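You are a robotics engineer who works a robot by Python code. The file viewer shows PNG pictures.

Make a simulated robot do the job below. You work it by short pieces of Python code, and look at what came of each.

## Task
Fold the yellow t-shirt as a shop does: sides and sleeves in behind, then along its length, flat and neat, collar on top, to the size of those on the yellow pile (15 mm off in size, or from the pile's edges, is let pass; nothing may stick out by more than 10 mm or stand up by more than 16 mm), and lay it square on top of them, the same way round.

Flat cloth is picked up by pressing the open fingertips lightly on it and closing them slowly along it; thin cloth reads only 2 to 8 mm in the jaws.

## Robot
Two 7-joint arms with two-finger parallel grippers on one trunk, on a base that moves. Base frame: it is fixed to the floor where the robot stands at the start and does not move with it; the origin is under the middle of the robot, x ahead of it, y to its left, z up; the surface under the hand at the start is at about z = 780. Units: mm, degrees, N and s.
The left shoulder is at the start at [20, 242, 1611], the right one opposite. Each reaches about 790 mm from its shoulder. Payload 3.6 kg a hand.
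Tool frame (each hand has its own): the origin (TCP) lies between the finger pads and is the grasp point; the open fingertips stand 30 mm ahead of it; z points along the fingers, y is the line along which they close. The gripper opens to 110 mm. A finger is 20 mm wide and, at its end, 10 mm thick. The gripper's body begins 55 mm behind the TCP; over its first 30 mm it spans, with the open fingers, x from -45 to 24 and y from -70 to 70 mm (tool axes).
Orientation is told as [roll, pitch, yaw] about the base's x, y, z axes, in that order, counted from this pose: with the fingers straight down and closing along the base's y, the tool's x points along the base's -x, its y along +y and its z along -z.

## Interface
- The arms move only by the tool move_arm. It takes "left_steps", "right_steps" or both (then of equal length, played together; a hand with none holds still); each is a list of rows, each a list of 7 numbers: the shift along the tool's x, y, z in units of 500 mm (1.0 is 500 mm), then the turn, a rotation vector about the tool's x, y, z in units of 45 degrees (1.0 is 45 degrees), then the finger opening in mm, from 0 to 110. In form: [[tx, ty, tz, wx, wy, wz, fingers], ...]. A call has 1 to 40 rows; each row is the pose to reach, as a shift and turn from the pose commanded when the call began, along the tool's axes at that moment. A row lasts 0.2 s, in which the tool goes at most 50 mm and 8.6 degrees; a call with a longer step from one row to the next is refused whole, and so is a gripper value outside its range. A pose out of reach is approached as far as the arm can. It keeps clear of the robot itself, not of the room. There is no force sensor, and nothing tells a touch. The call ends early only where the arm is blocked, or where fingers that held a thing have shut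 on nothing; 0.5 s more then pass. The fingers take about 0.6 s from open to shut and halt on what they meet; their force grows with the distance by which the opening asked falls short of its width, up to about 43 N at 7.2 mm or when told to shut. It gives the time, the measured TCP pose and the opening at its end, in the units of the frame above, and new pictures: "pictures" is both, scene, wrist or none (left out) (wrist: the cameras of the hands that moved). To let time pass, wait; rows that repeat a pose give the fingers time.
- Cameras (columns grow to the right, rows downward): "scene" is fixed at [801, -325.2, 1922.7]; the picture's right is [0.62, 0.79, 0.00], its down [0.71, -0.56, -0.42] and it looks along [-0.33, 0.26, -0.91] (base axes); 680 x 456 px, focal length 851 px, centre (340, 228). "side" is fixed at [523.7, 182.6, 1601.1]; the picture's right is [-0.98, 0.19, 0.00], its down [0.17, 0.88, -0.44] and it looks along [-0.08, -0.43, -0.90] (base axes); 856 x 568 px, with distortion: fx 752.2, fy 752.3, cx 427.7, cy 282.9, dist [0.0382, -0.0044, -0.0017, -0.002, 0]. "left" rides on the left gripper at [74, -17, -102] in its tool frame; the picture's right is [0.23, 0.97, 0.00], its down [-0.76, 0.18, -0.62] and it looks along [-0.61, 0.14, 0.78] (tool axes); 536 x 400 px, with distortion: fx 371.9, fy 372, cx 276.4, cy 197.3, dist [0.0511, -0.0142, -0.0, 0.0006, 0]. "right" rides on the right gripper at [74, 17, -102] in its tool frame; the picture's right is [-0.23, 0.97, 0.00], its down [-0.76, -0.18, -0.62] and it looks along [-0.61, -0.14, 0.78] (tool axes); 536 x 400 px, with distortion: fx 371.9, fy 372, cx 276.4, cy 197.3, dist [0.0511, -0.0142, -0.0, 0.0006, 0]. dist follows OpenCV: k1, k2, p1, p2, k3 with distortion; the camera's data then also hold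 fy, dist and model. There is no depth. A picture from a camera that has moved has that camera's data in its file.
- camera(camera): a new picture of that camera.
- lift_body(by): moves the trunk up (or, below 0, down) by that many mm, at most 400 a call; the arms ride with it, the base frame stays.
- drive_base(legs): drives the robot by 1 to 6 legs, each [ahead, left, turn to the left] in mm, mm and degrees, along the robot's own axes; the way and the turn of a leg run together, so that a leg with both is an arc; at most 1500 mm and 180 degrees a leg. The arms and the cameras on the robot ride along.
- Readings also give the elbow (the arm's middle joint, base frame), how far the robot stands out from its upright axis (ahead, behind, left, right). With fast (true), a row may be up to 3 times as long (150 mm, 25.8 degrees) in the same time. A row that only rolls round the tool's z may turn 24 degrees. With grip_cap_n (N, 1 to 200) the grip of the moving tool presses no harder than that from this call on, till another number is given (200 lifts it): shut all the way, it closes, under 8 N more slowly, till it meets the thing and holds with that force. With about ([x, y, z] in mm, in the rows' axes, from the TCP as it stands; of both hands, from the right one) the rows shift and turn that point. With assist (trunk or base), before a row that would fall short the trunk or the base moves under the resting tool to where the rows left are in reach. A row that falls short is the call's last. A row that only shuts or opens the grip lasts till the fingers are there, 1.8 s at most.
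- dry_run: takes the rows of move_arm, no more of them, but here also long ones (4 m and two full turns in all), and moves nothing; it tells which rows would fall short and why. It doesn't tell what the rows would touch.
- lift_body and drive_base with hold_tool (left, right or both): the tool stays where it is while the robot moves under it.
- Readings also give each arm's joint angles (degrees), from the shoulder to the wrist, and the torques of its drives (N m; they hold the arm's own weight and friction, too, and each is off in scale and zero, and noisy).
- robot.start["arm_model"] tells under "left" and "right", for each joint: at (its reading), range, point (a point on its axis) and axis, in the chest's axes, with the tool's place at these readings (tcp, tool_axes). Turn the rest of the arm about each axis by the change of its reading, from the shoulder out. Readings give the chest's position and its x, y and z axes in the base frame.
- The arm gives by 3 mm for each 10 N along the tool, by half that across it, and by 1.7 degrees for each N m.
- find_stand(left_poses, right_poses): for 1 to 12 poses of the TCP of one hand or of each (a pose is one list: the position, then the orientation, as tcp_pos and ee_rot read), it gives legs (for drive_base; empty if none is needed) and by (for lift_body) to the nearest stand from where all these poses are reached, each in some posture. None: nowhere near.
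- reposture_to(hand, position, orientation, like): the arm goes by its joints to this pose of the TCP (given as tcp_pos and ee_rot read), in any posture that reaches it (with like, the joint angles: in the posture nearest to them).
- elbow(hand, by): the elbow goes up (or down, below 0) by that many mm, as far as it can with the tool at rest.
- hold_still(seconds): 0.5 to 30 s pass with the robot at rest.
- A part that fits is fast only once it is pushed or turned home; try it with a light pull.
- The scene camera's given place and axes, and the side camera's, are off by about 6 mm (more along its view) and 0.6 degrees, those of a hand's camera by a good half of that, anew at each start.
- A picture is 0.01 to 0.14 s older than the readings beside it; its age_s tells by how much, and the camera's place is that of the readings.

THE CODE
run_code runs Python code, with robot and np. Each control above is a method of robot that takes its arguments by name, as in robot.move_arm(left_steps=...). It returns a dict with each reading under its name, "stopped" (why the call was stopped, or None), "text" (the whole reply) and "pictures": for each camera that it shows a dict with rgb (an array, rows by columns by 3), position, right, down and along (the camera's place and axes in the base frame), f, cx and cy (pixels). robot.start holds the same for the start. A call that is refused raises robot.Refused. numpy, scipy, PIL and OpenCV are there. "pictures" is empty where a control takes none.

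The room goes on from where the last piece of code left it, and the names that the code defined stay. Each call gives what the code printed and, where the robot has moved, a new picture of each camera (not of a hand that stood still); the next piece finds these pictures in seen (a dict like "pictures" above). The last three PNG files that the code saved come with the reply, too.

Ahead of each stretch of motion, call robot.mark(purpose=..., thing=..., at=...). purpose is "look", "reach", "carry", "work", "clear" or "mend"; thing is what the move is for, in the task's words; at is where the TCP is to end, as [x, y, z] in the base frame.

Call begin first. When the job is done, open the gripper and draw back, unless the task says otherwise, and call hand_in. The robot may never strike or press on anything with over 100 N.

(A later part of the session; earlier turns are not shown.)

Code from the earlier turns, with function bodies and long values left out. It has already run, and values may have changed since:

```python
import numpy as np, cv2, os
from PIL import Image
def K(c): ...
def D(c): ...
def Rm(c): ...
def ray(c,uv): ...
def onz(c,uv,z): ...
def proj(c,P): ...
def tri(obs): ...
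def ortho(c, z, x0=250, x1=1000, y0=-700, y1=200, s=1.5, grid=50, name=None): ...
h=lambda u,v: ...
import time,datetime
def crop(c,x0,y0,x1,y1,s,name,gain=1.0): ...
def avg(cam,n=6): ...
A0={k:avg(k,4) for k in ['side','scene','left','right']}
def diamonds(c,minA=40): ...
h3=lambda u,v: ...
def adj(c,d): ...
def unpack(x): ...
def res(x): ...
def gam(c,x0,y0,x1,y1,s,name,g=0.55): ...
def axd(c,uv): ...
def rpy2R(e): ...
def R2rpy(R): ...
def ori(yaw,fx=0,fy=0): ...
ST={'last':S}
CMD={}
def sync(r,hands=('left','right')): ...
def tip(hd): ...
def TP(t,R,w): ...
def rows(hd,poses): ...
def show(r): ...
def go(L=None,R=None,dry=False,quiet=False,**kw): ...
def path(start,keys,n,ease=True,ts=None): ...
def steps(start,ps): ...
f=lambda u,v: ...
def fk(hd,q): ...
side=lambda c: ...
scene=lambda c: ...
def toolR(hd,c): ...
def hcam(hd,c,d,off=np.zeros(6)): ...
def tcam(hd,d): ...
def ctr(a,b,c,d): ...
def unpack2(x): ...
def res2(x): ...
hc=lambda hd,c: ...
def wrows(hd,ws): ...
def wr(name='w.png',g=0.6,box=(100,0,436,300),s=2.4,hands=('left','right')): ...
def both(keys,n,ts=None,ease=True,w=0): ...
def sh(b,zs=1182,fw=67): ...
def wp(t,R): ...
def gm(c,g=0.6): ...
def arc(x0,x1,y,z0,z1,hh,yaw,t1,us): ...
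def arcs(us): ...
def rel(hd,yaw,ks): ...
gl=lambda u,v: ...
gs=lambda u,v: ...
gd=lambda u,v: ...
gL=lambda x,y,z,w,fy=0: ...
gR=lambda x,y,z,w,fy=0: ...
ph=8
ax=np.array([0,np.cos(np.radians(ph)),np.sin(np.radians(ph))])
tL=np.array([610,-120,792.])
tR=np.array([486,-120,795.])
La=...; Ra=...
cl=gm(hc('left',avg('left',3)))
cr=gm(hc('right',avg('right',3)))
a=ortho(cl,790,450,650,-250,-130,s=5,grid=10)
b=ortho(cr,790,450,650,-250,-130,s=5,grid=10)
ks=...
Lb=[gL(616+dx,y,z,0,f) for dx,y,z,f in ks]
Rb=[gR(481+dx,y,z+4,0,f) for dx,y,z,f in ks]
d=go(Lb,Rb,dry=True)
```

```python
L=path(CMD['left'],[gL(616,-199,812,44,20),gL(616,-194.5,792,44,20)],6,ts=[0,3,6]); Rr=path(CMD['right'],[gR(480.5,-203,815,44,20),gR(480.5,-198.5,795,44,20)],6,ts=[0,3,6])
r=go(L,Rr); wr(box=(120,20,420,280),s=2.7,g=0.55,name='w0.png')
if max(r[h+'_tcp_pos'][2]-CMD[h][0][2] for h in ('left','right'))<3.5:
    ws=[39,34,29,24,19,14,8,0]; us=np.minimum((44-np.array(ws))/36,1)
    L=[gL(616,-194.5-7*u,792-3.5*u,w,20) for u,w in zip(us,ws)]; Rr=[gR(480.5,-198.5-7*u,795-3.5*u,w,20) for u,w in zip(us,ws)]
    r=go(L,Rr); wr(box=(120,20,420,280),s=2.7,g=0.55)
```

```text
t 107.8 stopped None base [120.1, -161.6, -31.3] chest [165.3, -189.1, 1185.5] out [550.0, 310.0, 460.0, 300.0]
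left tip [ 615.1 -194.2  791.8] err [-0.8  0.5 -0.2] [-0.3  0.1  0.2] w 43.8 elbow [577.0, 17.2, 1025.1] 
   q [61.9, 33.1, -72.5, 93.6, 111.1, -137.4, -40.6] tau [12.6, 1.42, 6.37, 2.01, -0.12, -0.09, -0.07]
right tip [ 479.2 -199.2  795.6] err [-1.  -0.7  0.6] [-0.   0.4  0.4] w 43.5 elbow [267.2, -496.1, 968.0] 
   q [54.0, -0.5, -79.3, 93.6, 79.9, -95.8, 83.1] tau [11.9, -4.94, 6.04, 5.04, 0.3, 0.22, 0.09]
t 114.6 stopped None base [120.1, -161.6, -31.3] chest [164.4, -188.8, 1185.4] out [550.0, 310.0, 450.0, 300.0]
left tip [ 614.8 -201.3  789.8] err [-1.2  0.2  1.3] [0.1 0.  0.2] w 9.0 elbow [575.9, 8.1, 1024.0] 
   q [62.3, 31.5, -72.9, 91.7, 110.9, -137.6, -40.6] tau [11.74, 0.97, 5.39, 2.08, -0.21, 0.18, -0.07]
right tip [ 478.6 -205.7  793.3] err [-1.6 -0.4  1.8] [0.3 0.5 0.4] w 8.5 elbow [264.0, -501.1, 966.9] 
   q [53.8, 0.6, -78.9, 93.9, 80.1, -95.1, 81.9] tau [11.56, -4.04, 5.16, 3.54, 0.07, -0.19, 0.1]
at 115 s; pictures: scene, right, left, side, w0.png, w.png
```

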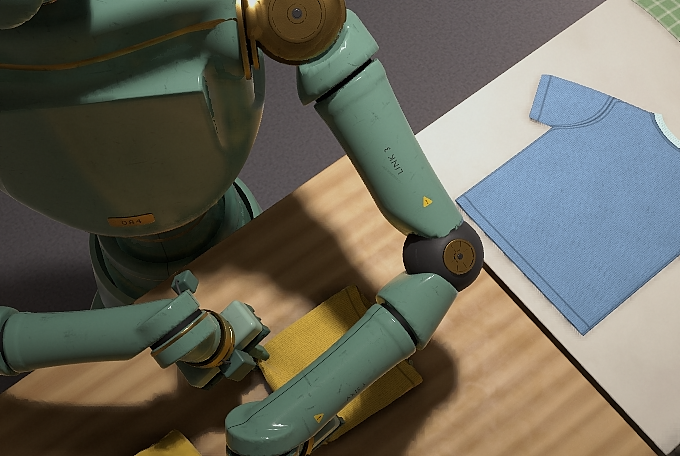

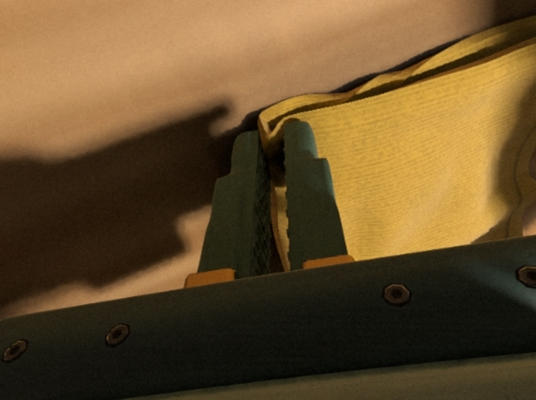

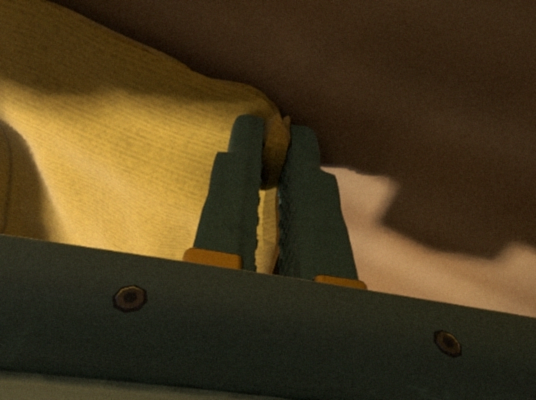

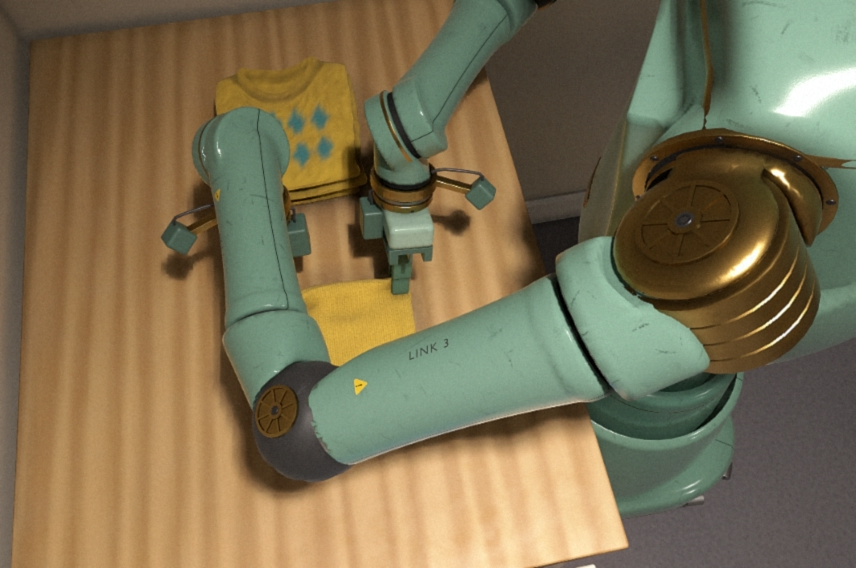

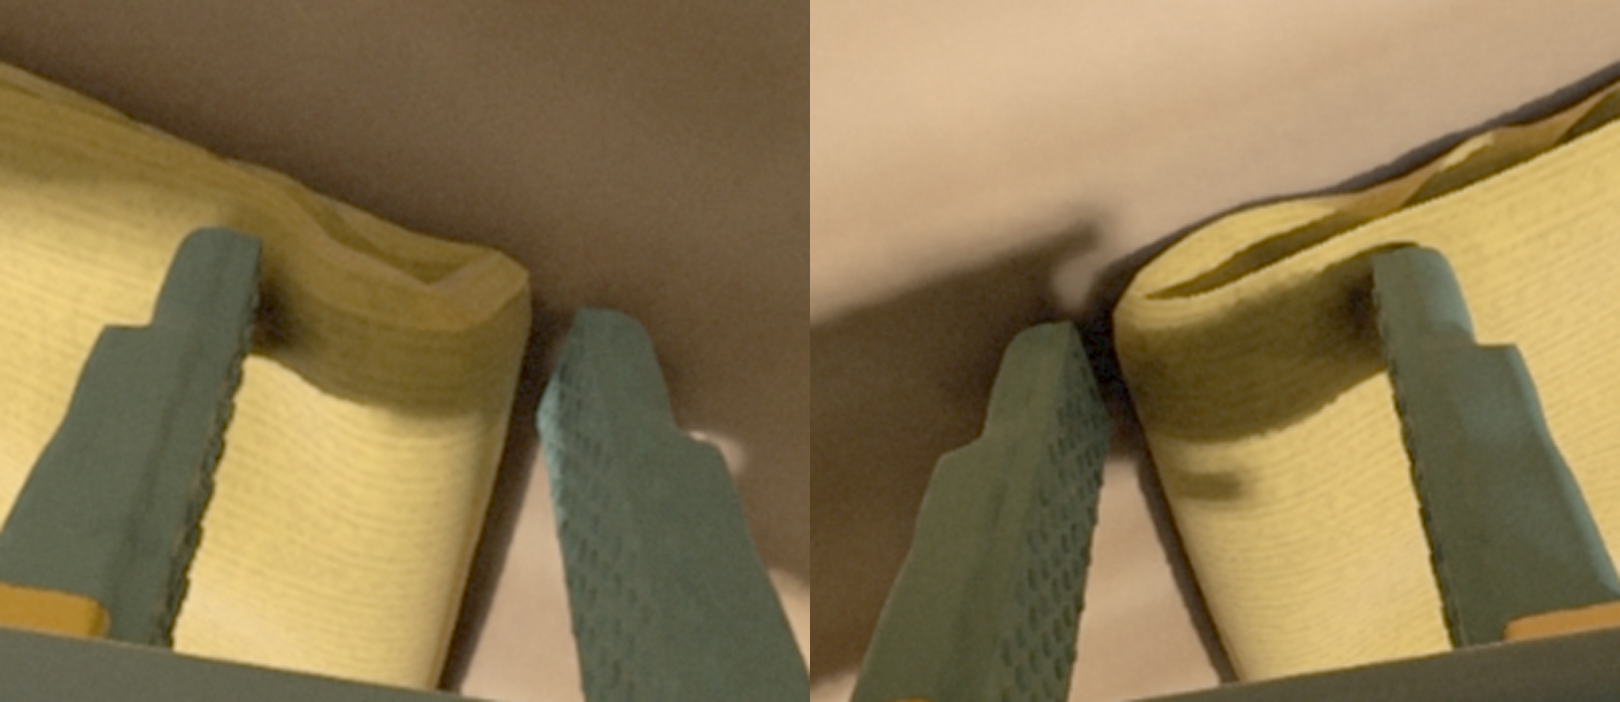

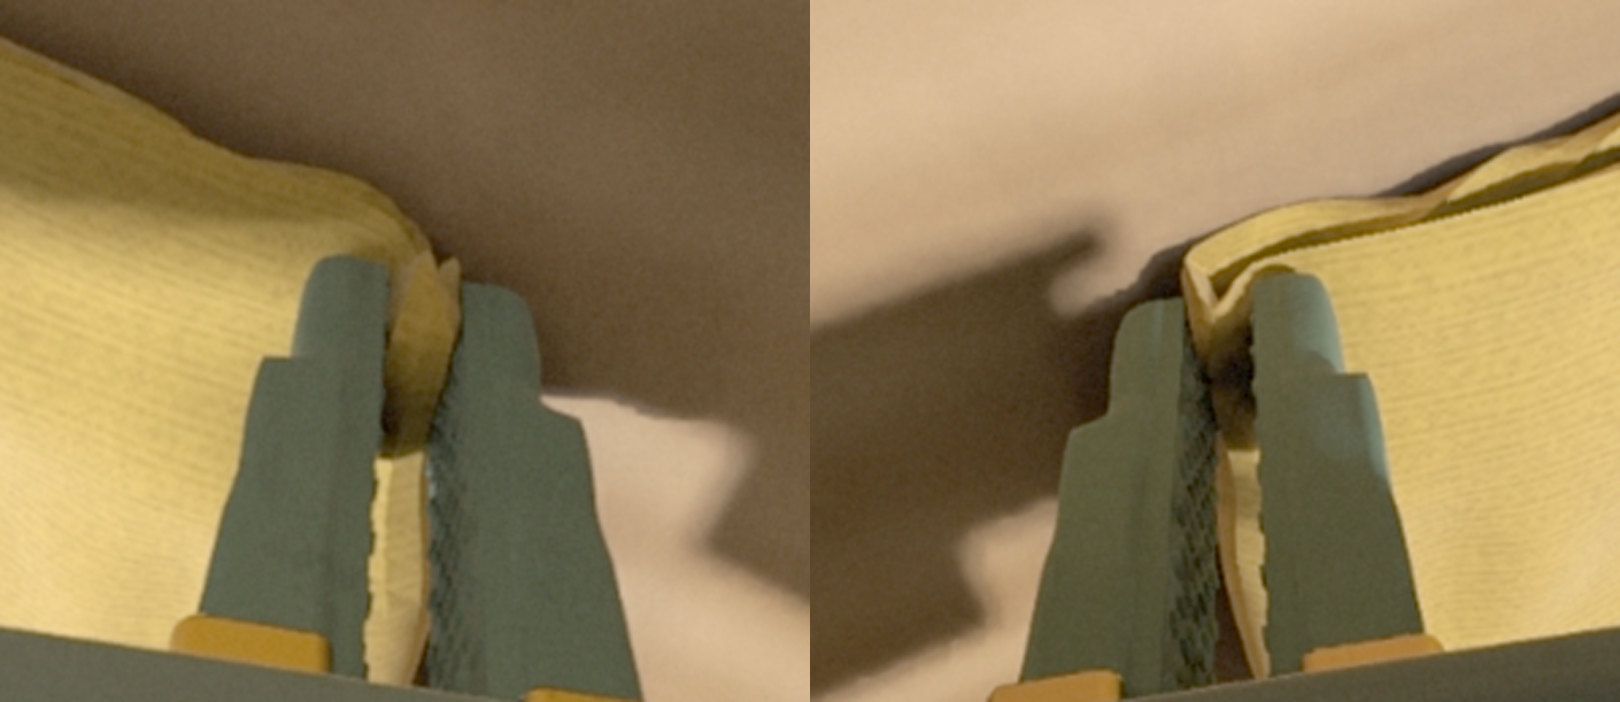

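```python
robot.mark(purpose='carry',thing='folded yellow t-shirt, onto the yellow pile',at=[648,-335,882])
ks=[(0,-192,850,12),(0,-185,930,2),(4,-200,1005,-8),(12,-260,1058,-18)]
L=path(CMD['left'],[gL(616+dx,y,z,0,f) for dx,y,z,f in ks],15); Rr=path(CMD['right'],[gR(480.5+dx,y-1,z+3,0,f) for dx,y,z,f in ks],15)
print(steps(CMD['left'],L)); d=go(L,Rr,dry=True)
if 'every row' in d['text']:
    r=go(L,Rr); wr(box=(0,0,536,300),s=1.6,g=0.55)
```

```text
(np.float64(26.2), np.float64(3.3))
DRY every row is in reach
t 118.6 stopped None base [120.1, -161.6, -31.3] chest [165.4, -188.9, 1185.5] out [540.0, 310.0, 520.0, 310.0]
left tip [ 627.3 -259.5 1057.1] err [-0.6  0.5 -0.9] [-0.   0.2  0.2] w 8.0 elbow [610.0, 61.0, 1126.0] 
   q [80.4, 44.2, -50.0, 111.3, 131.2, -127.0, -42.3] tau [12.77, 2.11, 6.57, 0.01, -0.01, 0.23, -0.06]
right tip [ 492.9 -261.6 1061.2] err [ 0.7 -0.5  0.3] [-0.1  0.7  0.3] w 7.8 elbow [357.9, -462.0, 1251.8] 
   q [111.7, -14.6, -84.6, 89.6, 141.7, -136.8, 123.1] tau [13.07, 2.49, 7.74, -1.13, -0.12, -0.35, 0.14]
at 119 s; pictures: scene, right, left, side, w.png
```

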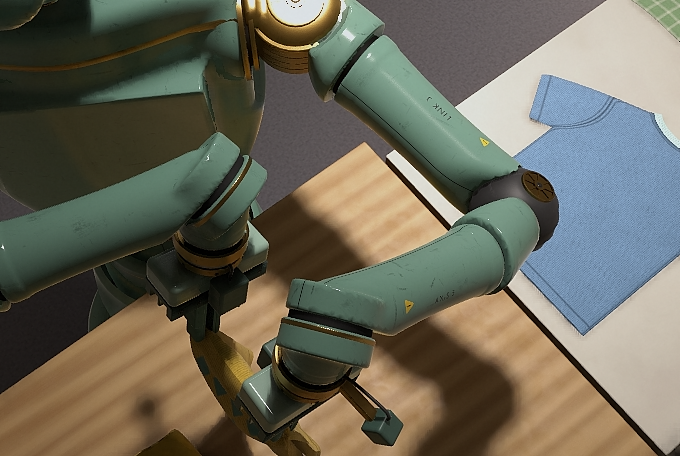

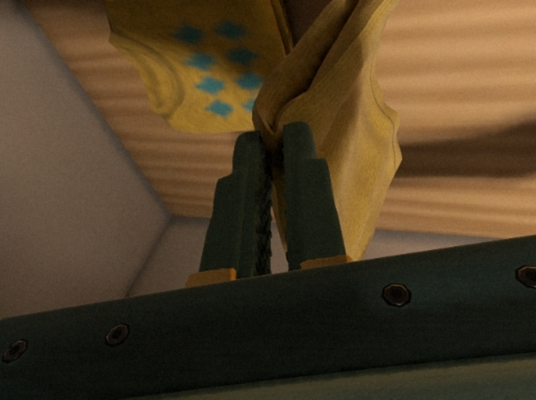

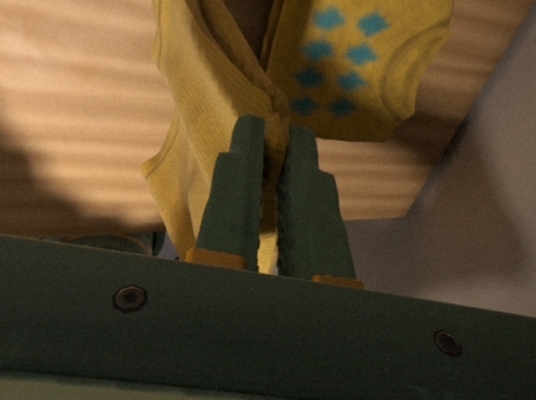

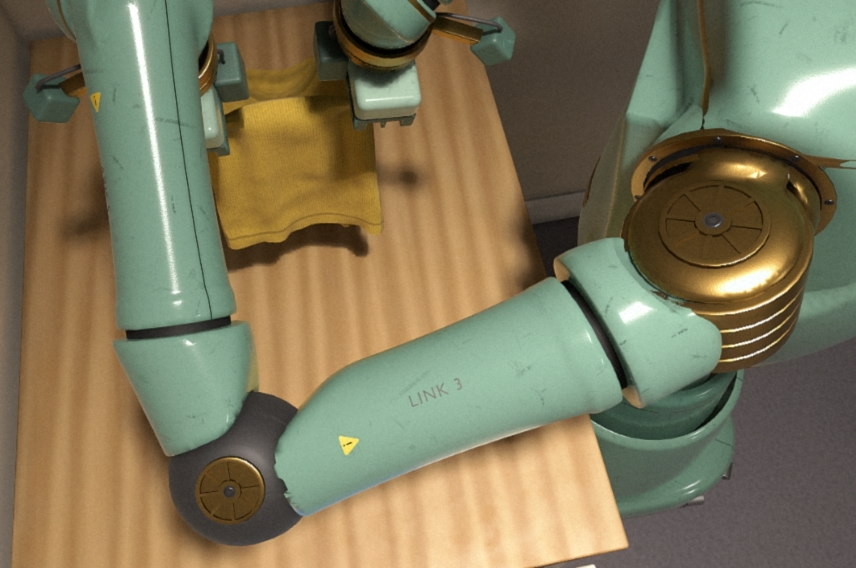

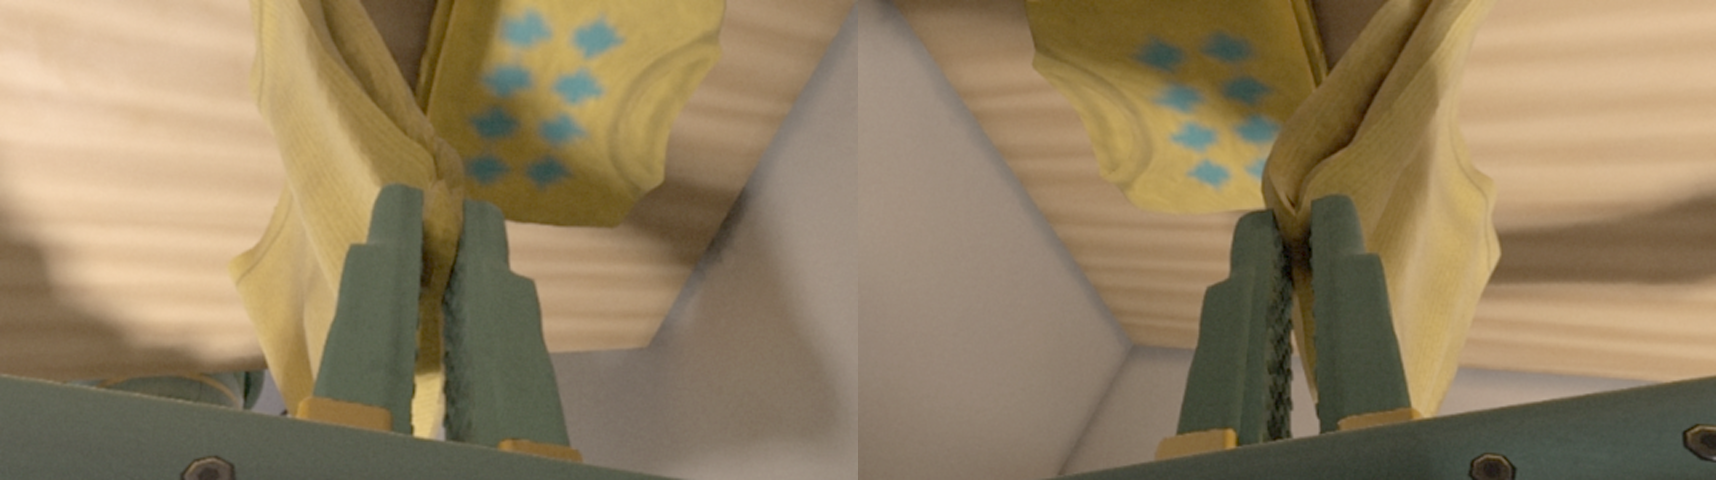

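```python
time.sleep(3)
B={'left':hc('left',avg('left',3)),'right':hc('right',avg('right',3)),'scene':scene(avg('scene',3)),'side':side(avg('side',3))}
gam(B['side'],170,40,430,290,4.5,'g1.png',0.7); gam(B['scene'],130,300,370,456,5.5,'g2.png',0.6)
Image.fromarray(np.hstack([cv2.resize(gm(B[k],.55)['rgb'][0:300,100:436],None,fx=2.5,fy=2.5,interpolation=cv2.INTER_CUBIC) for k in ('left','right')])).save('g3.png')
```

```text
at 122 s; pictures: g1.png, g2.png, g3.png
```

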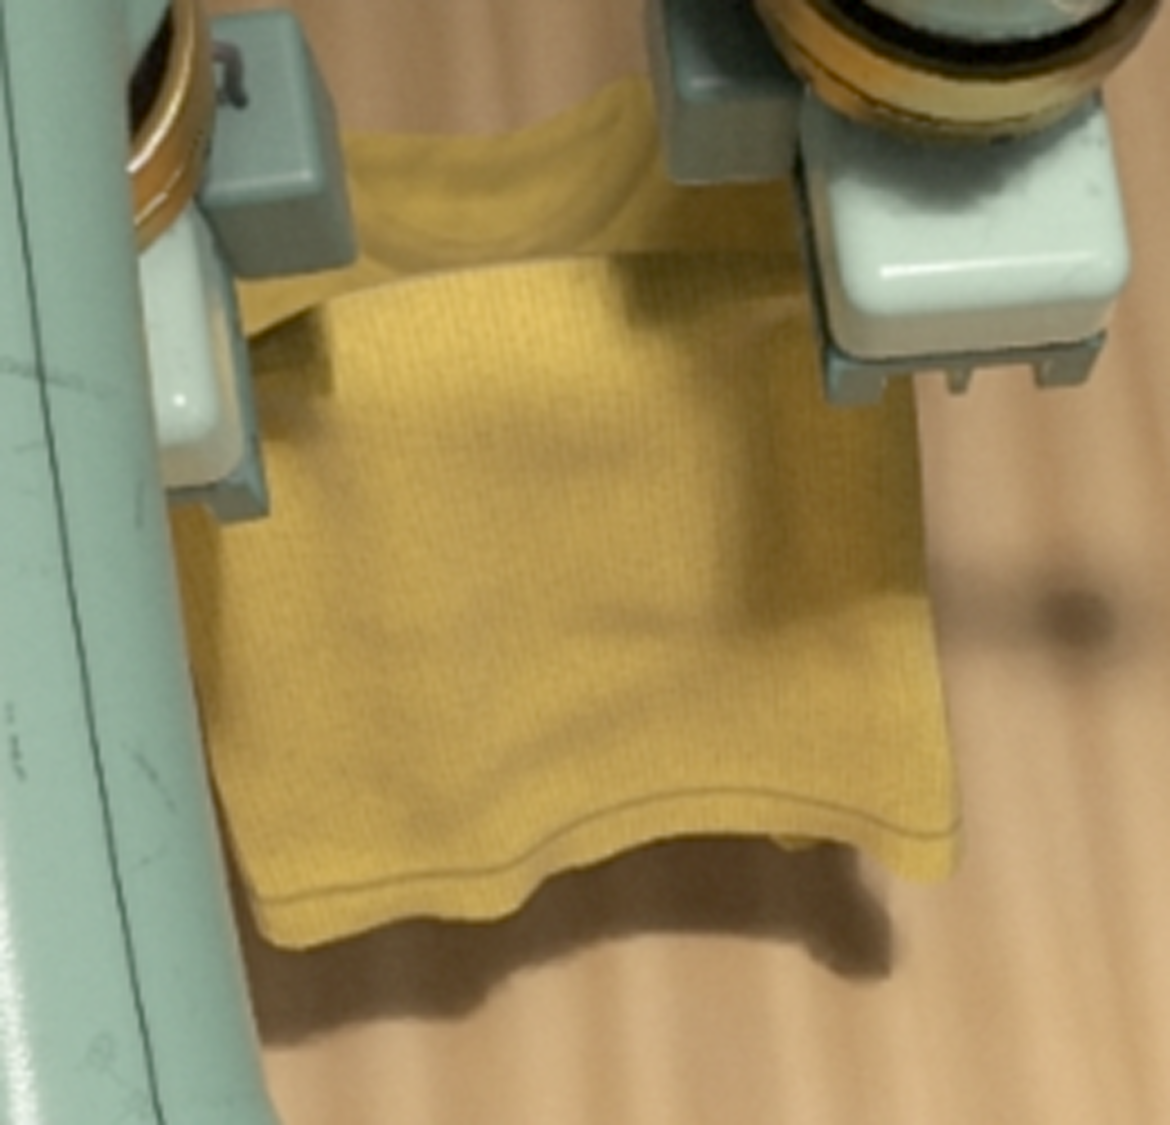

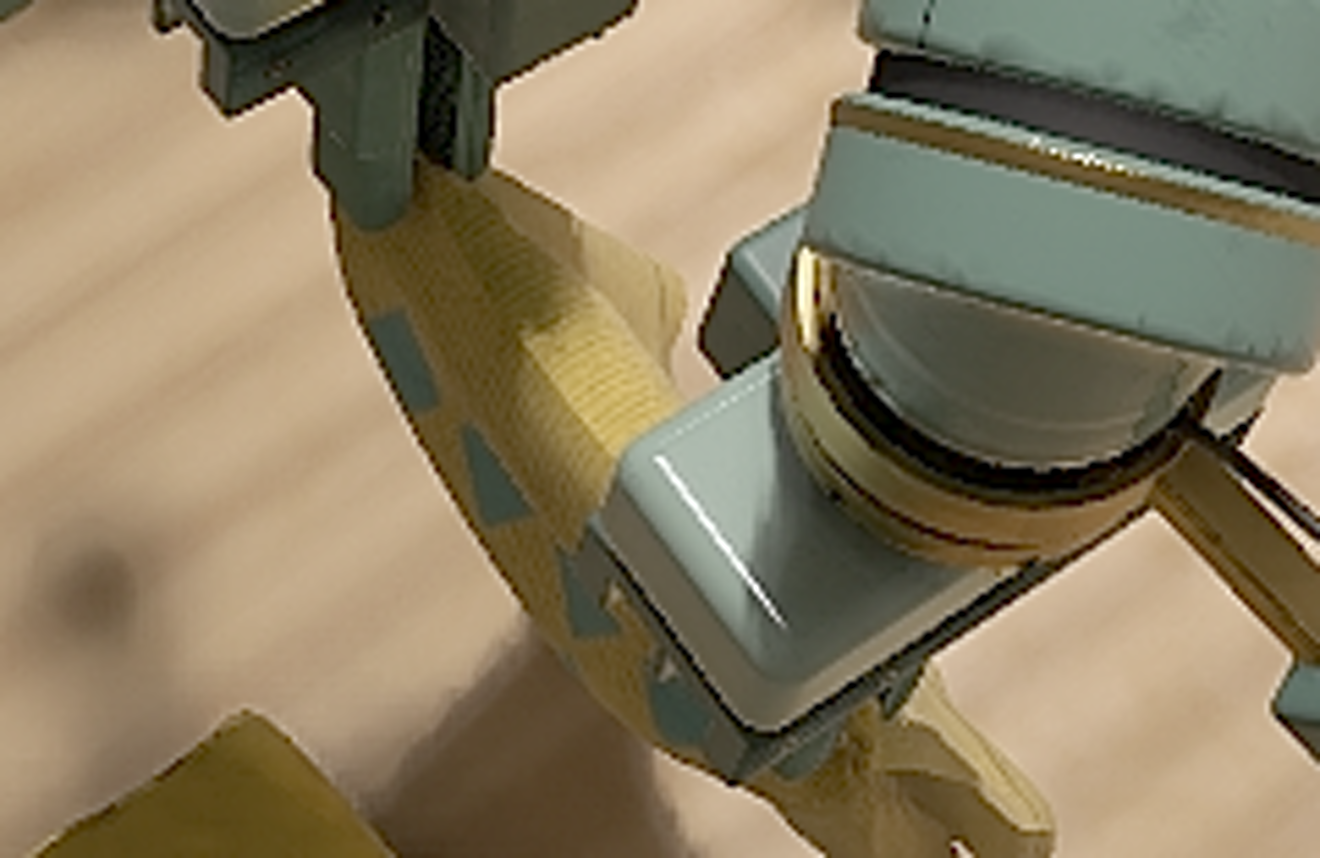

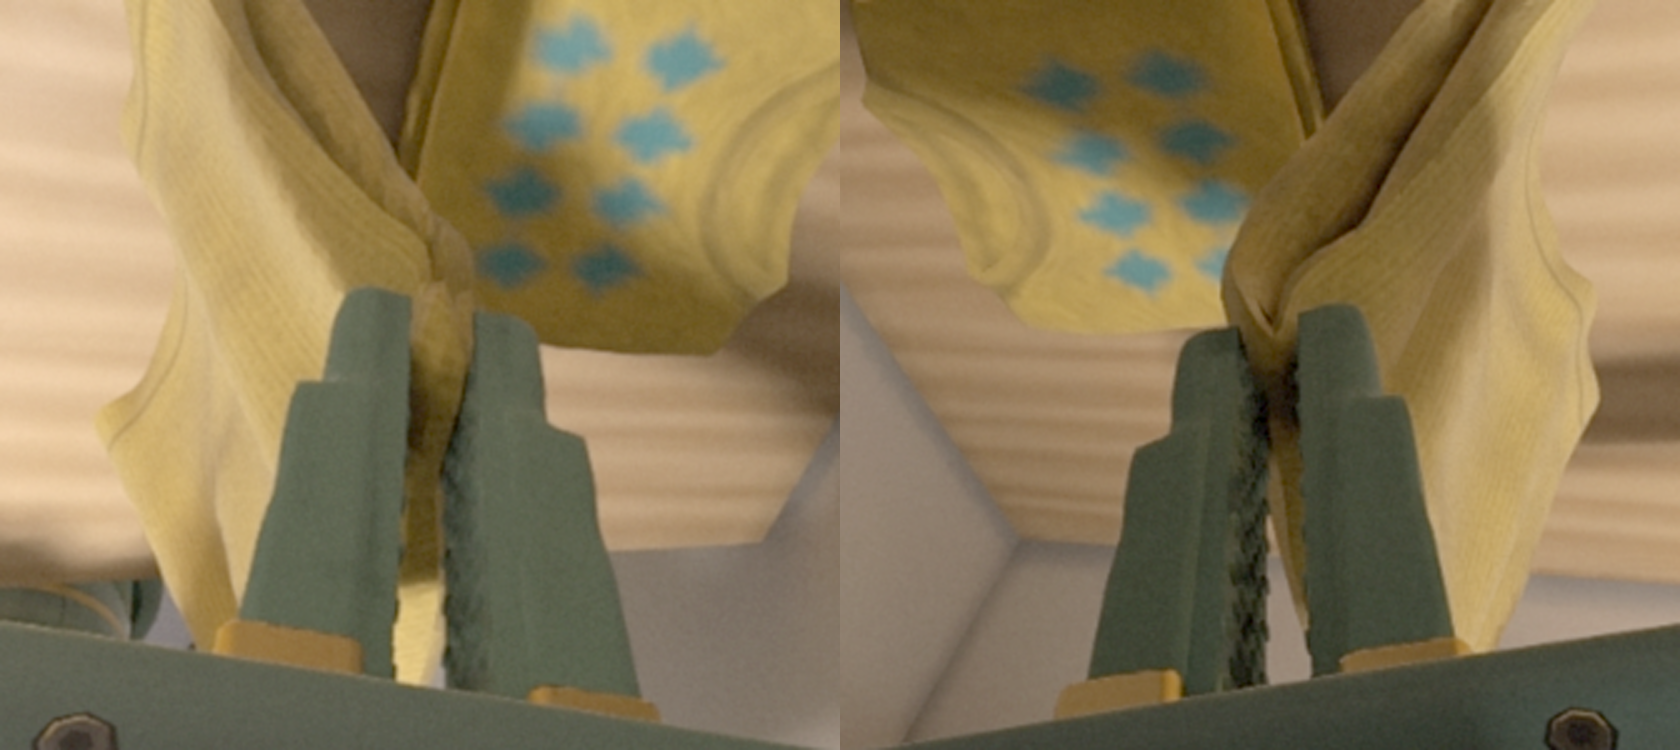

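```python
gd=lambda u,v:(170+u/4.5-.39,40+v/4.5-.39); gs=lambda u,v:(130+u/5.5-.41,300+v/5.5-.41); gl=lambda u,v:(100+u/2.5-.3,v/2.5-.3); gr=lambda u,v:(100+(u-840)/2.5-.3,v/2.5-.3)
print('near hem',tri([(B['side'],gd(945,878)),(B['left'],gl(95,418)),(B['scene'],gs(685,290))]))
print('far hem',tri([(B['side'],gd(290,948)),(B['right'],gr(1600,400)),(B['scene'],gs(1050,835))]))
s0=side(A0['side']); g0=lambda u,v:(195+u/6-.42,45+v/6-.42)
print('pile col near',tri([(s0,g0(695,66)),(B['left'],gl(783,283)),(B['right'],gr(862,100))]))
print('pile col far',tri([(s0,g0(272,140)),(B['right'],gr(972,282))]))
print('pile sh near',tri([(s0,g0(895,122)),(B['left'],gl(712,353))]))
print('pile sh far',tri([(s0,g0(135,228)),(B['right'],gr(1020,322))]))
for n,a,b,c_ in [('p00',(324.06,147.67),gl(512,263),gr(1165,76)),('p03',(253.22,158.55),gl(572,46),None),('p10',(319.13,117.71),gl(605,267),gr(1063,86)),('p13',(248.56,128.11),gl(683,60),gr(1138,271)),('p11',(295.69,122.24),gl(628,202),gr(1093,153))]:
    print(n,tri([(s0,a),(B['left'],b)]+([(B['right'],c_)] if c_ else [])))
ks=[(22,-400,1066,-32),(30,-520,1066,-42),(32,-585,1045,-45),(32,-588,1000,-44),(32,-545,987,-43),(32,-470,981,-42),(32,-418,940,-41),(32,-386,900,-40),(32,-370,864,-40),(32,-352,855,-40)]
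d=go([gL(616+dx,y,z,0,f) for dx,y,z,f in ks],[gR(480.5+dx,y-1,z+3,0,f) for dx,y,z,f in ks],dry=True)
```

```text
near hem (array([ 496.06369032, -216.54787995,  893.61458144]), [2.8, 1.7, 3.8])
far hem (array([ 647.17777847, -223.90903216,  898.40655113]), [0.7, 1.2, 0.8])
pile col near (array([ 534.67001274, -540.52350022,  828.99276053]), [2.1, 0.5, 1.7])
pile col far (array([ 627.93333211, -532.49303965,  833.32027973]), [2.0, 2.0])
pile sh near (array([ 494.81219916, -514.69110861,  831.20957645]), [1.7, 1.7])
pile sh far (array([ 660.75123421, -524.27553517,  823.25753314]), [3.1, 3.1])
p00 (array([ 537.35652687, -387.84391454,  833.7707288 ]), [2.3, 1.3, 1.1])
p03 (array([ 624.40370349, -385.95030382,  833.63016542]), [0.8, 0.8])
p10 (array([ 537.40159731, -435.82965052,  831.42583517]), [2.0, 0.8, 1.2])
p13 (array([ 626.02998996, -435.42285701,  832.34162227]), [2.1, 0.8, 1.4])
p11 (array([ 567.42500841, -435.88979929,  829.74311835]), [2.2, 1.2, 1.1])
DRY every row is in reach
at 122 s; pictures: scene, side
```

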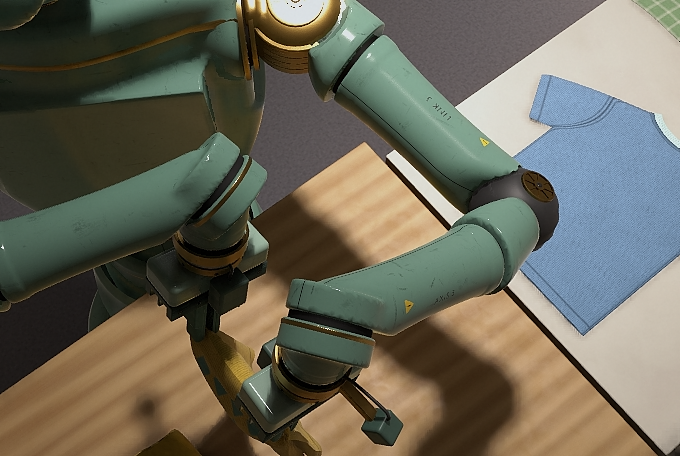

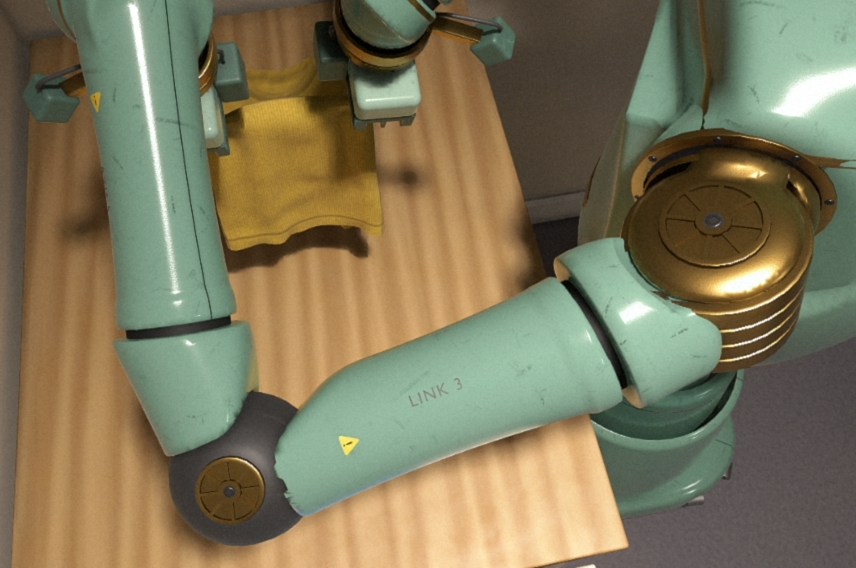

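```python
for z in (855,865,875): print('near collar tip?',onz(B['side'],gd(795,848),z).round(1))
for uv in [(405,360),(492,478),(583,595),(680,705)]:
    print([onz(B['scene'],gs(*uv),z).round(0).tolist() for z in (1025,1010)])
for uv,zz in [((958,820),910),((945,878),893),((255,900),910),((290,948),897),((920,500),985),((915,380),1020),((195,690),975)]: print(uv,onz(B['side'],gd(*uv),zz).round(0))
print(B['scene']['rgb'].shape)
gam(B['scene'],250,400,340,456,12,'g2.png',0.6); gam(B['side'],200,200,400,290,7,'g1.png',0.6)
```

```text
near collar tip? [ 527.5 -254.7  855. ]
near collar tip? [ 527.5 -248.8  865. ]
near collar tip? [ 527.4 -242.9  875. ]
[[516.0, -280.0, 1025.0], [511.0, -280.0, 1010.0]]
[[546.0, -280.0, 1025.0], [541.0, -280.0, 1010.0]]
[[575.0, -280.0, 1025.0], [571.0, -279.0, 1010.0]]
[[604.0, -277.0, 1025.0], [601.0, -277.0, 1010.0]]
(958, 820) [ 488. -223.  910.]
(945, 878) [ 493. -217.  893.]
(255, 900) [ 651. -232.  910.]
(290, 948) [ 647. -225.  897.]
(920, 500) [ 487. -260.  985.]
(915, 380) [ 485. -265. 1020.]
(195, 690) [ 648. -247.  975.]
(456, 680, 3)
at 122 s; pictures: g2.png, g1.png
```

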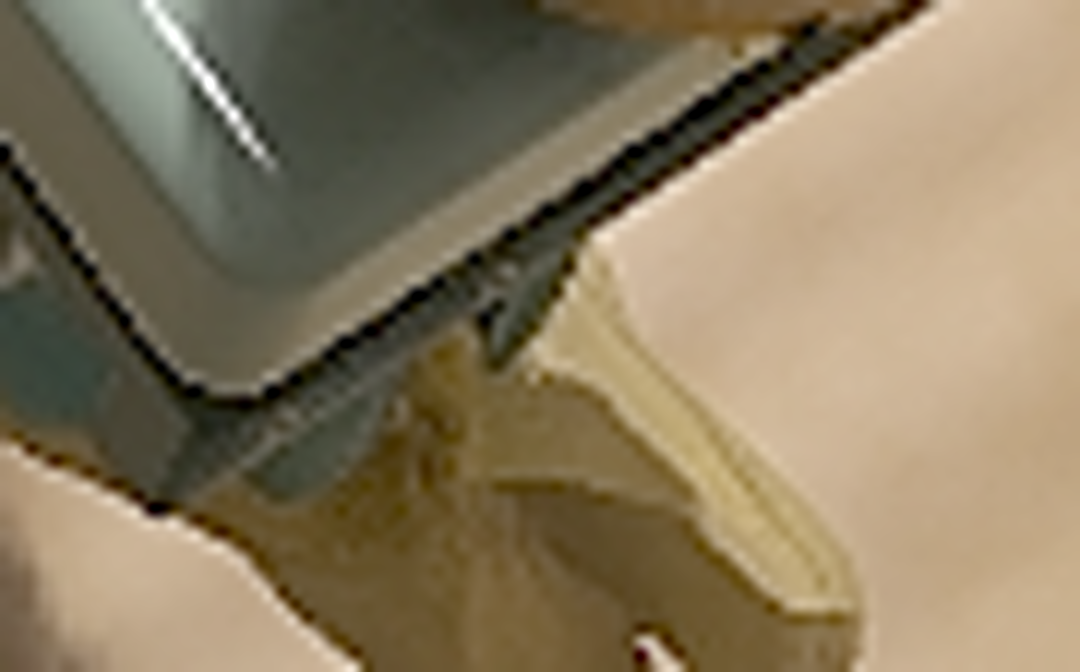

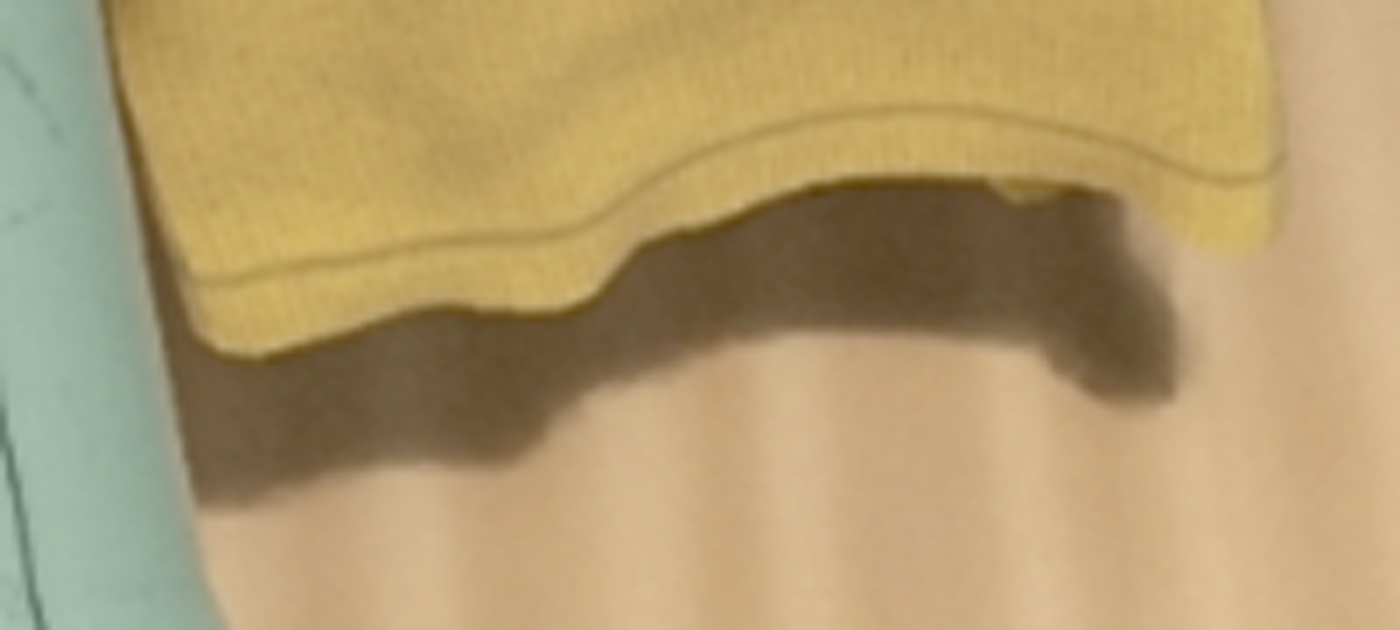

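```python
DX=29
mk=lambda ks:([gL(616+dx,y,z,0,f) for dx,y,z,f in ks],[gR(480.5+dx,y-1,z+3,0,f) for dx,y,z,f in ks])
kL,kR=mk([(20,-400,1066,-32),(DX,-520,1062,-42),(DX,-583,1035,-45),(DX,-590,992,-44)])
L=path(CMD['left'],kL,20); Rr=path(CMD['right'],kR,20)
kL,kR=mk([(DX,-578,979,-44),(DX,-545,977,-43),(DX,-478,974,-42)])
L2=path(L[-1],kL,10); R2=path(Rr[-1],kR,10)
print(steps(CMD['left'],L+L2)); d=go(L+L2,Rr+R2,dry=True)
if 'every row' in d['text']:
    r=go(L+L2,Rr+R2); wr(box=(0,0,536,300),s=1.6,g=0.55)
    gam(avg('side',3),150,0,450,250,4,'g1.png',0.7)
```

```text
(np.float64(23.7), np.float64(2.2))
DRY every row is in reach
t 128.9 stopped None base [120.1, -161.6, -31.3] chest [165.2, -189.4, 1184.9] out [640.0, 310.0, 360.0, 300.0]
left tip [ 645.  -477.8  973.5] err [-0.1  0.3 -0.6] [-0.2 -0.   0.4] w 7.5 elbow [554.1, -83.9, 1012.9] 
   q [61.3, 12.3, -39.0, 85.8, 82.3, -94.0, -75.3] tau [15.91, -1.19, 5.11, 3.94, 0.24, 0.53, -0.14]
right tip [ 511.2 -478.8  977.2] err [1.7 0.2 0.2] [-0.1  0.5  0.4] w 7.5 elbow [327.0, -562.2, 1218.0] 
   q [106.6, 4.2, -106.1, 99.0, 121.2, -137.2, 113.0] tau [15.67, 0.3, 7.06, -0.71, -0.28, -0.67, 0.14]
at 129 s; pictures: scene, right, left, side, w.png, g1.png
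```

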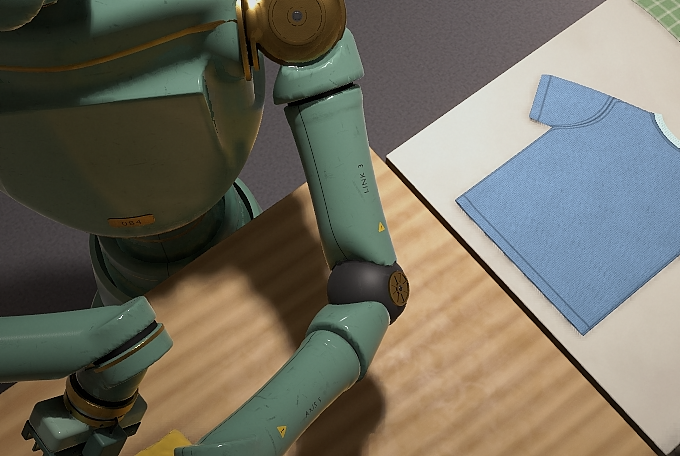

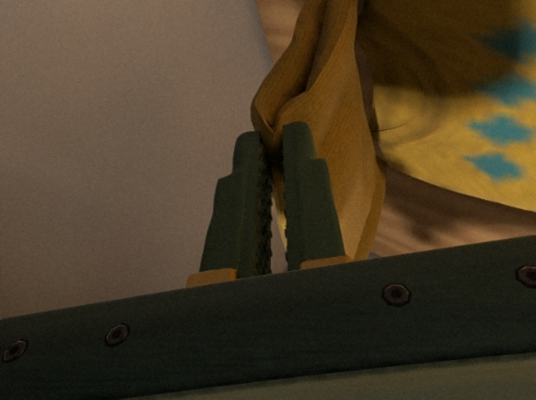

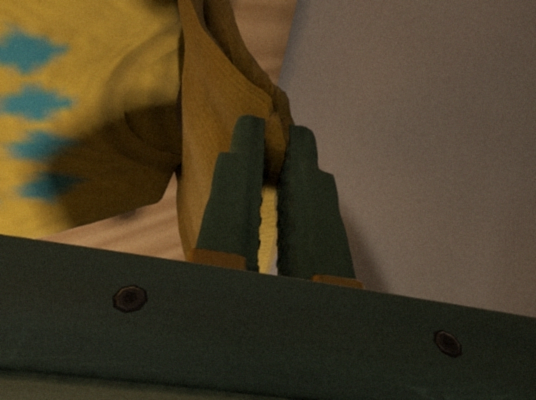

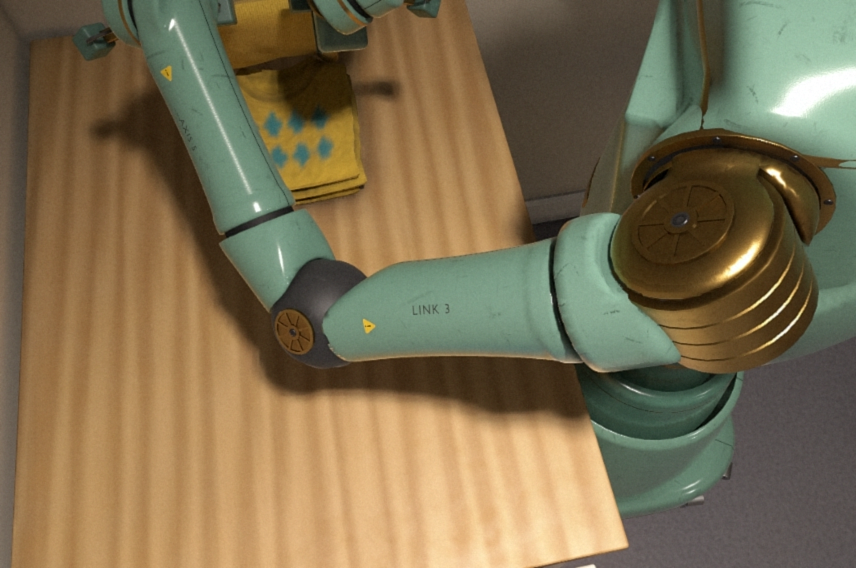

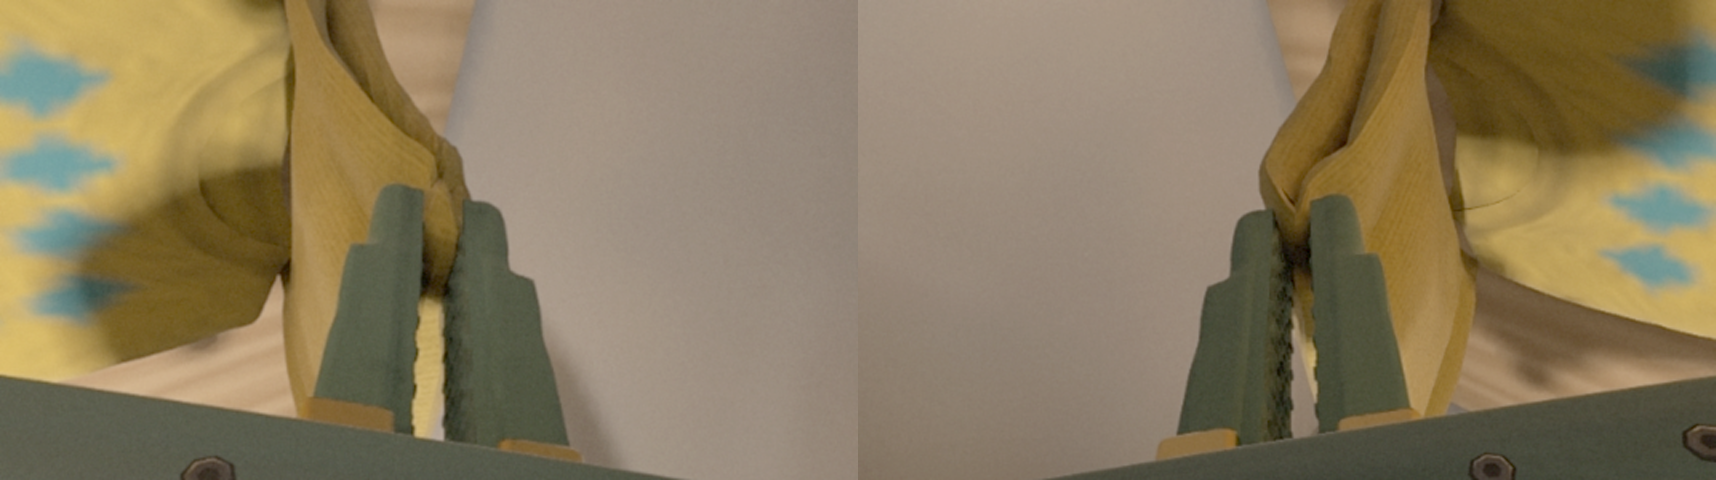

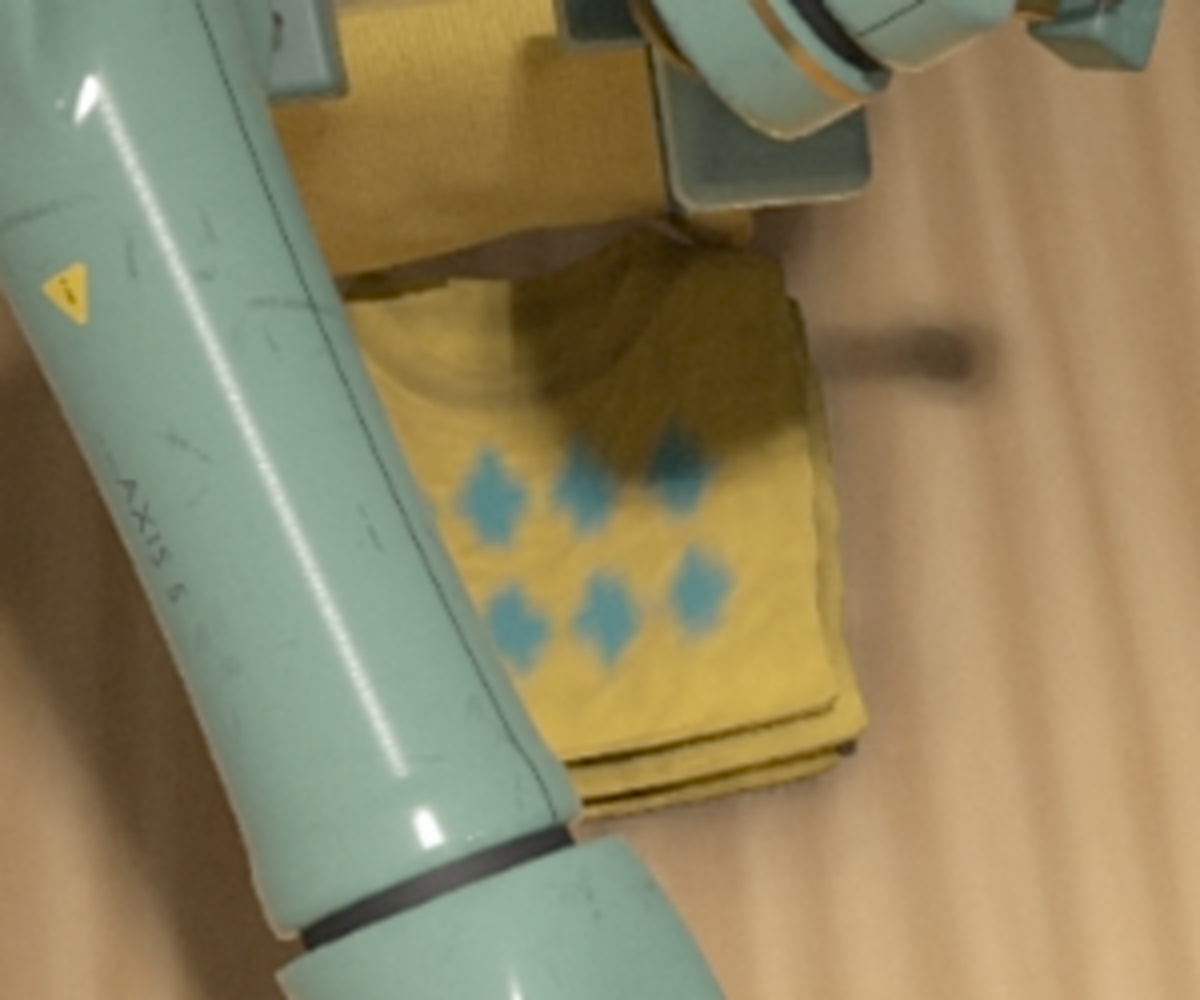

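```python
kL,kR=mk([(DX,-450,948,-42),(DX,-415,910,-41),(DX,-390,878,-40),(DX,-372,862,-40)])
L=path(CMD['left'],kL,14); Rr=path(CMD['right'],kR,14)
d=go(L,Rr,dry=True)
if 'every row' in d['text']:
    r=go(L,Rr); wr(box=(0,0,536,300),s=1.6,g=0.55)
    c=side(avg('side',3)); gam(c,150,0,450,250,4,'g1.png',0.7); ortho(gm(c,.7),845,450,720,-620,-300,s=4,grid=20,name='o2.png')
```

```text
DRY every row is in reach
t 132.5 stopped None base [120.1, -161.6, -31.3] chest [165.4, -189.4, 1185.0] out [590.0, 310.0, 440.0, 310.0]
left tip [ 645.1 -371.7  861.6] err [ 0.   0.4 -0.5] [-0.2 -0.1  0.3] w 7.8 elbow [520.9, 22.0, 954.2] 
   q [41.7, 26.1, -34.8, 97.6, 80.0, -85.4, -86.9] tau [12.72, 3.04, 4.97, 4.43, 0.19, 0.29, -0.08]
right tip [ 509.3 -373.   864.8] err [-0.3 -0.  -0.2] [-0.1  0.3  0.5] w 7.5 elbow [359.0, -474.1, 1134.0] 
   q [91.2, -13.1, -111.4, 85.2, 112.2, -133.0, 119.1] tau [14.65, -0.6, 7.21, -0.14, -0.18, -0.56, -0.02]
at 133 s; pictures: scene, right, left, side, w.png, g1.png, o2.png
```

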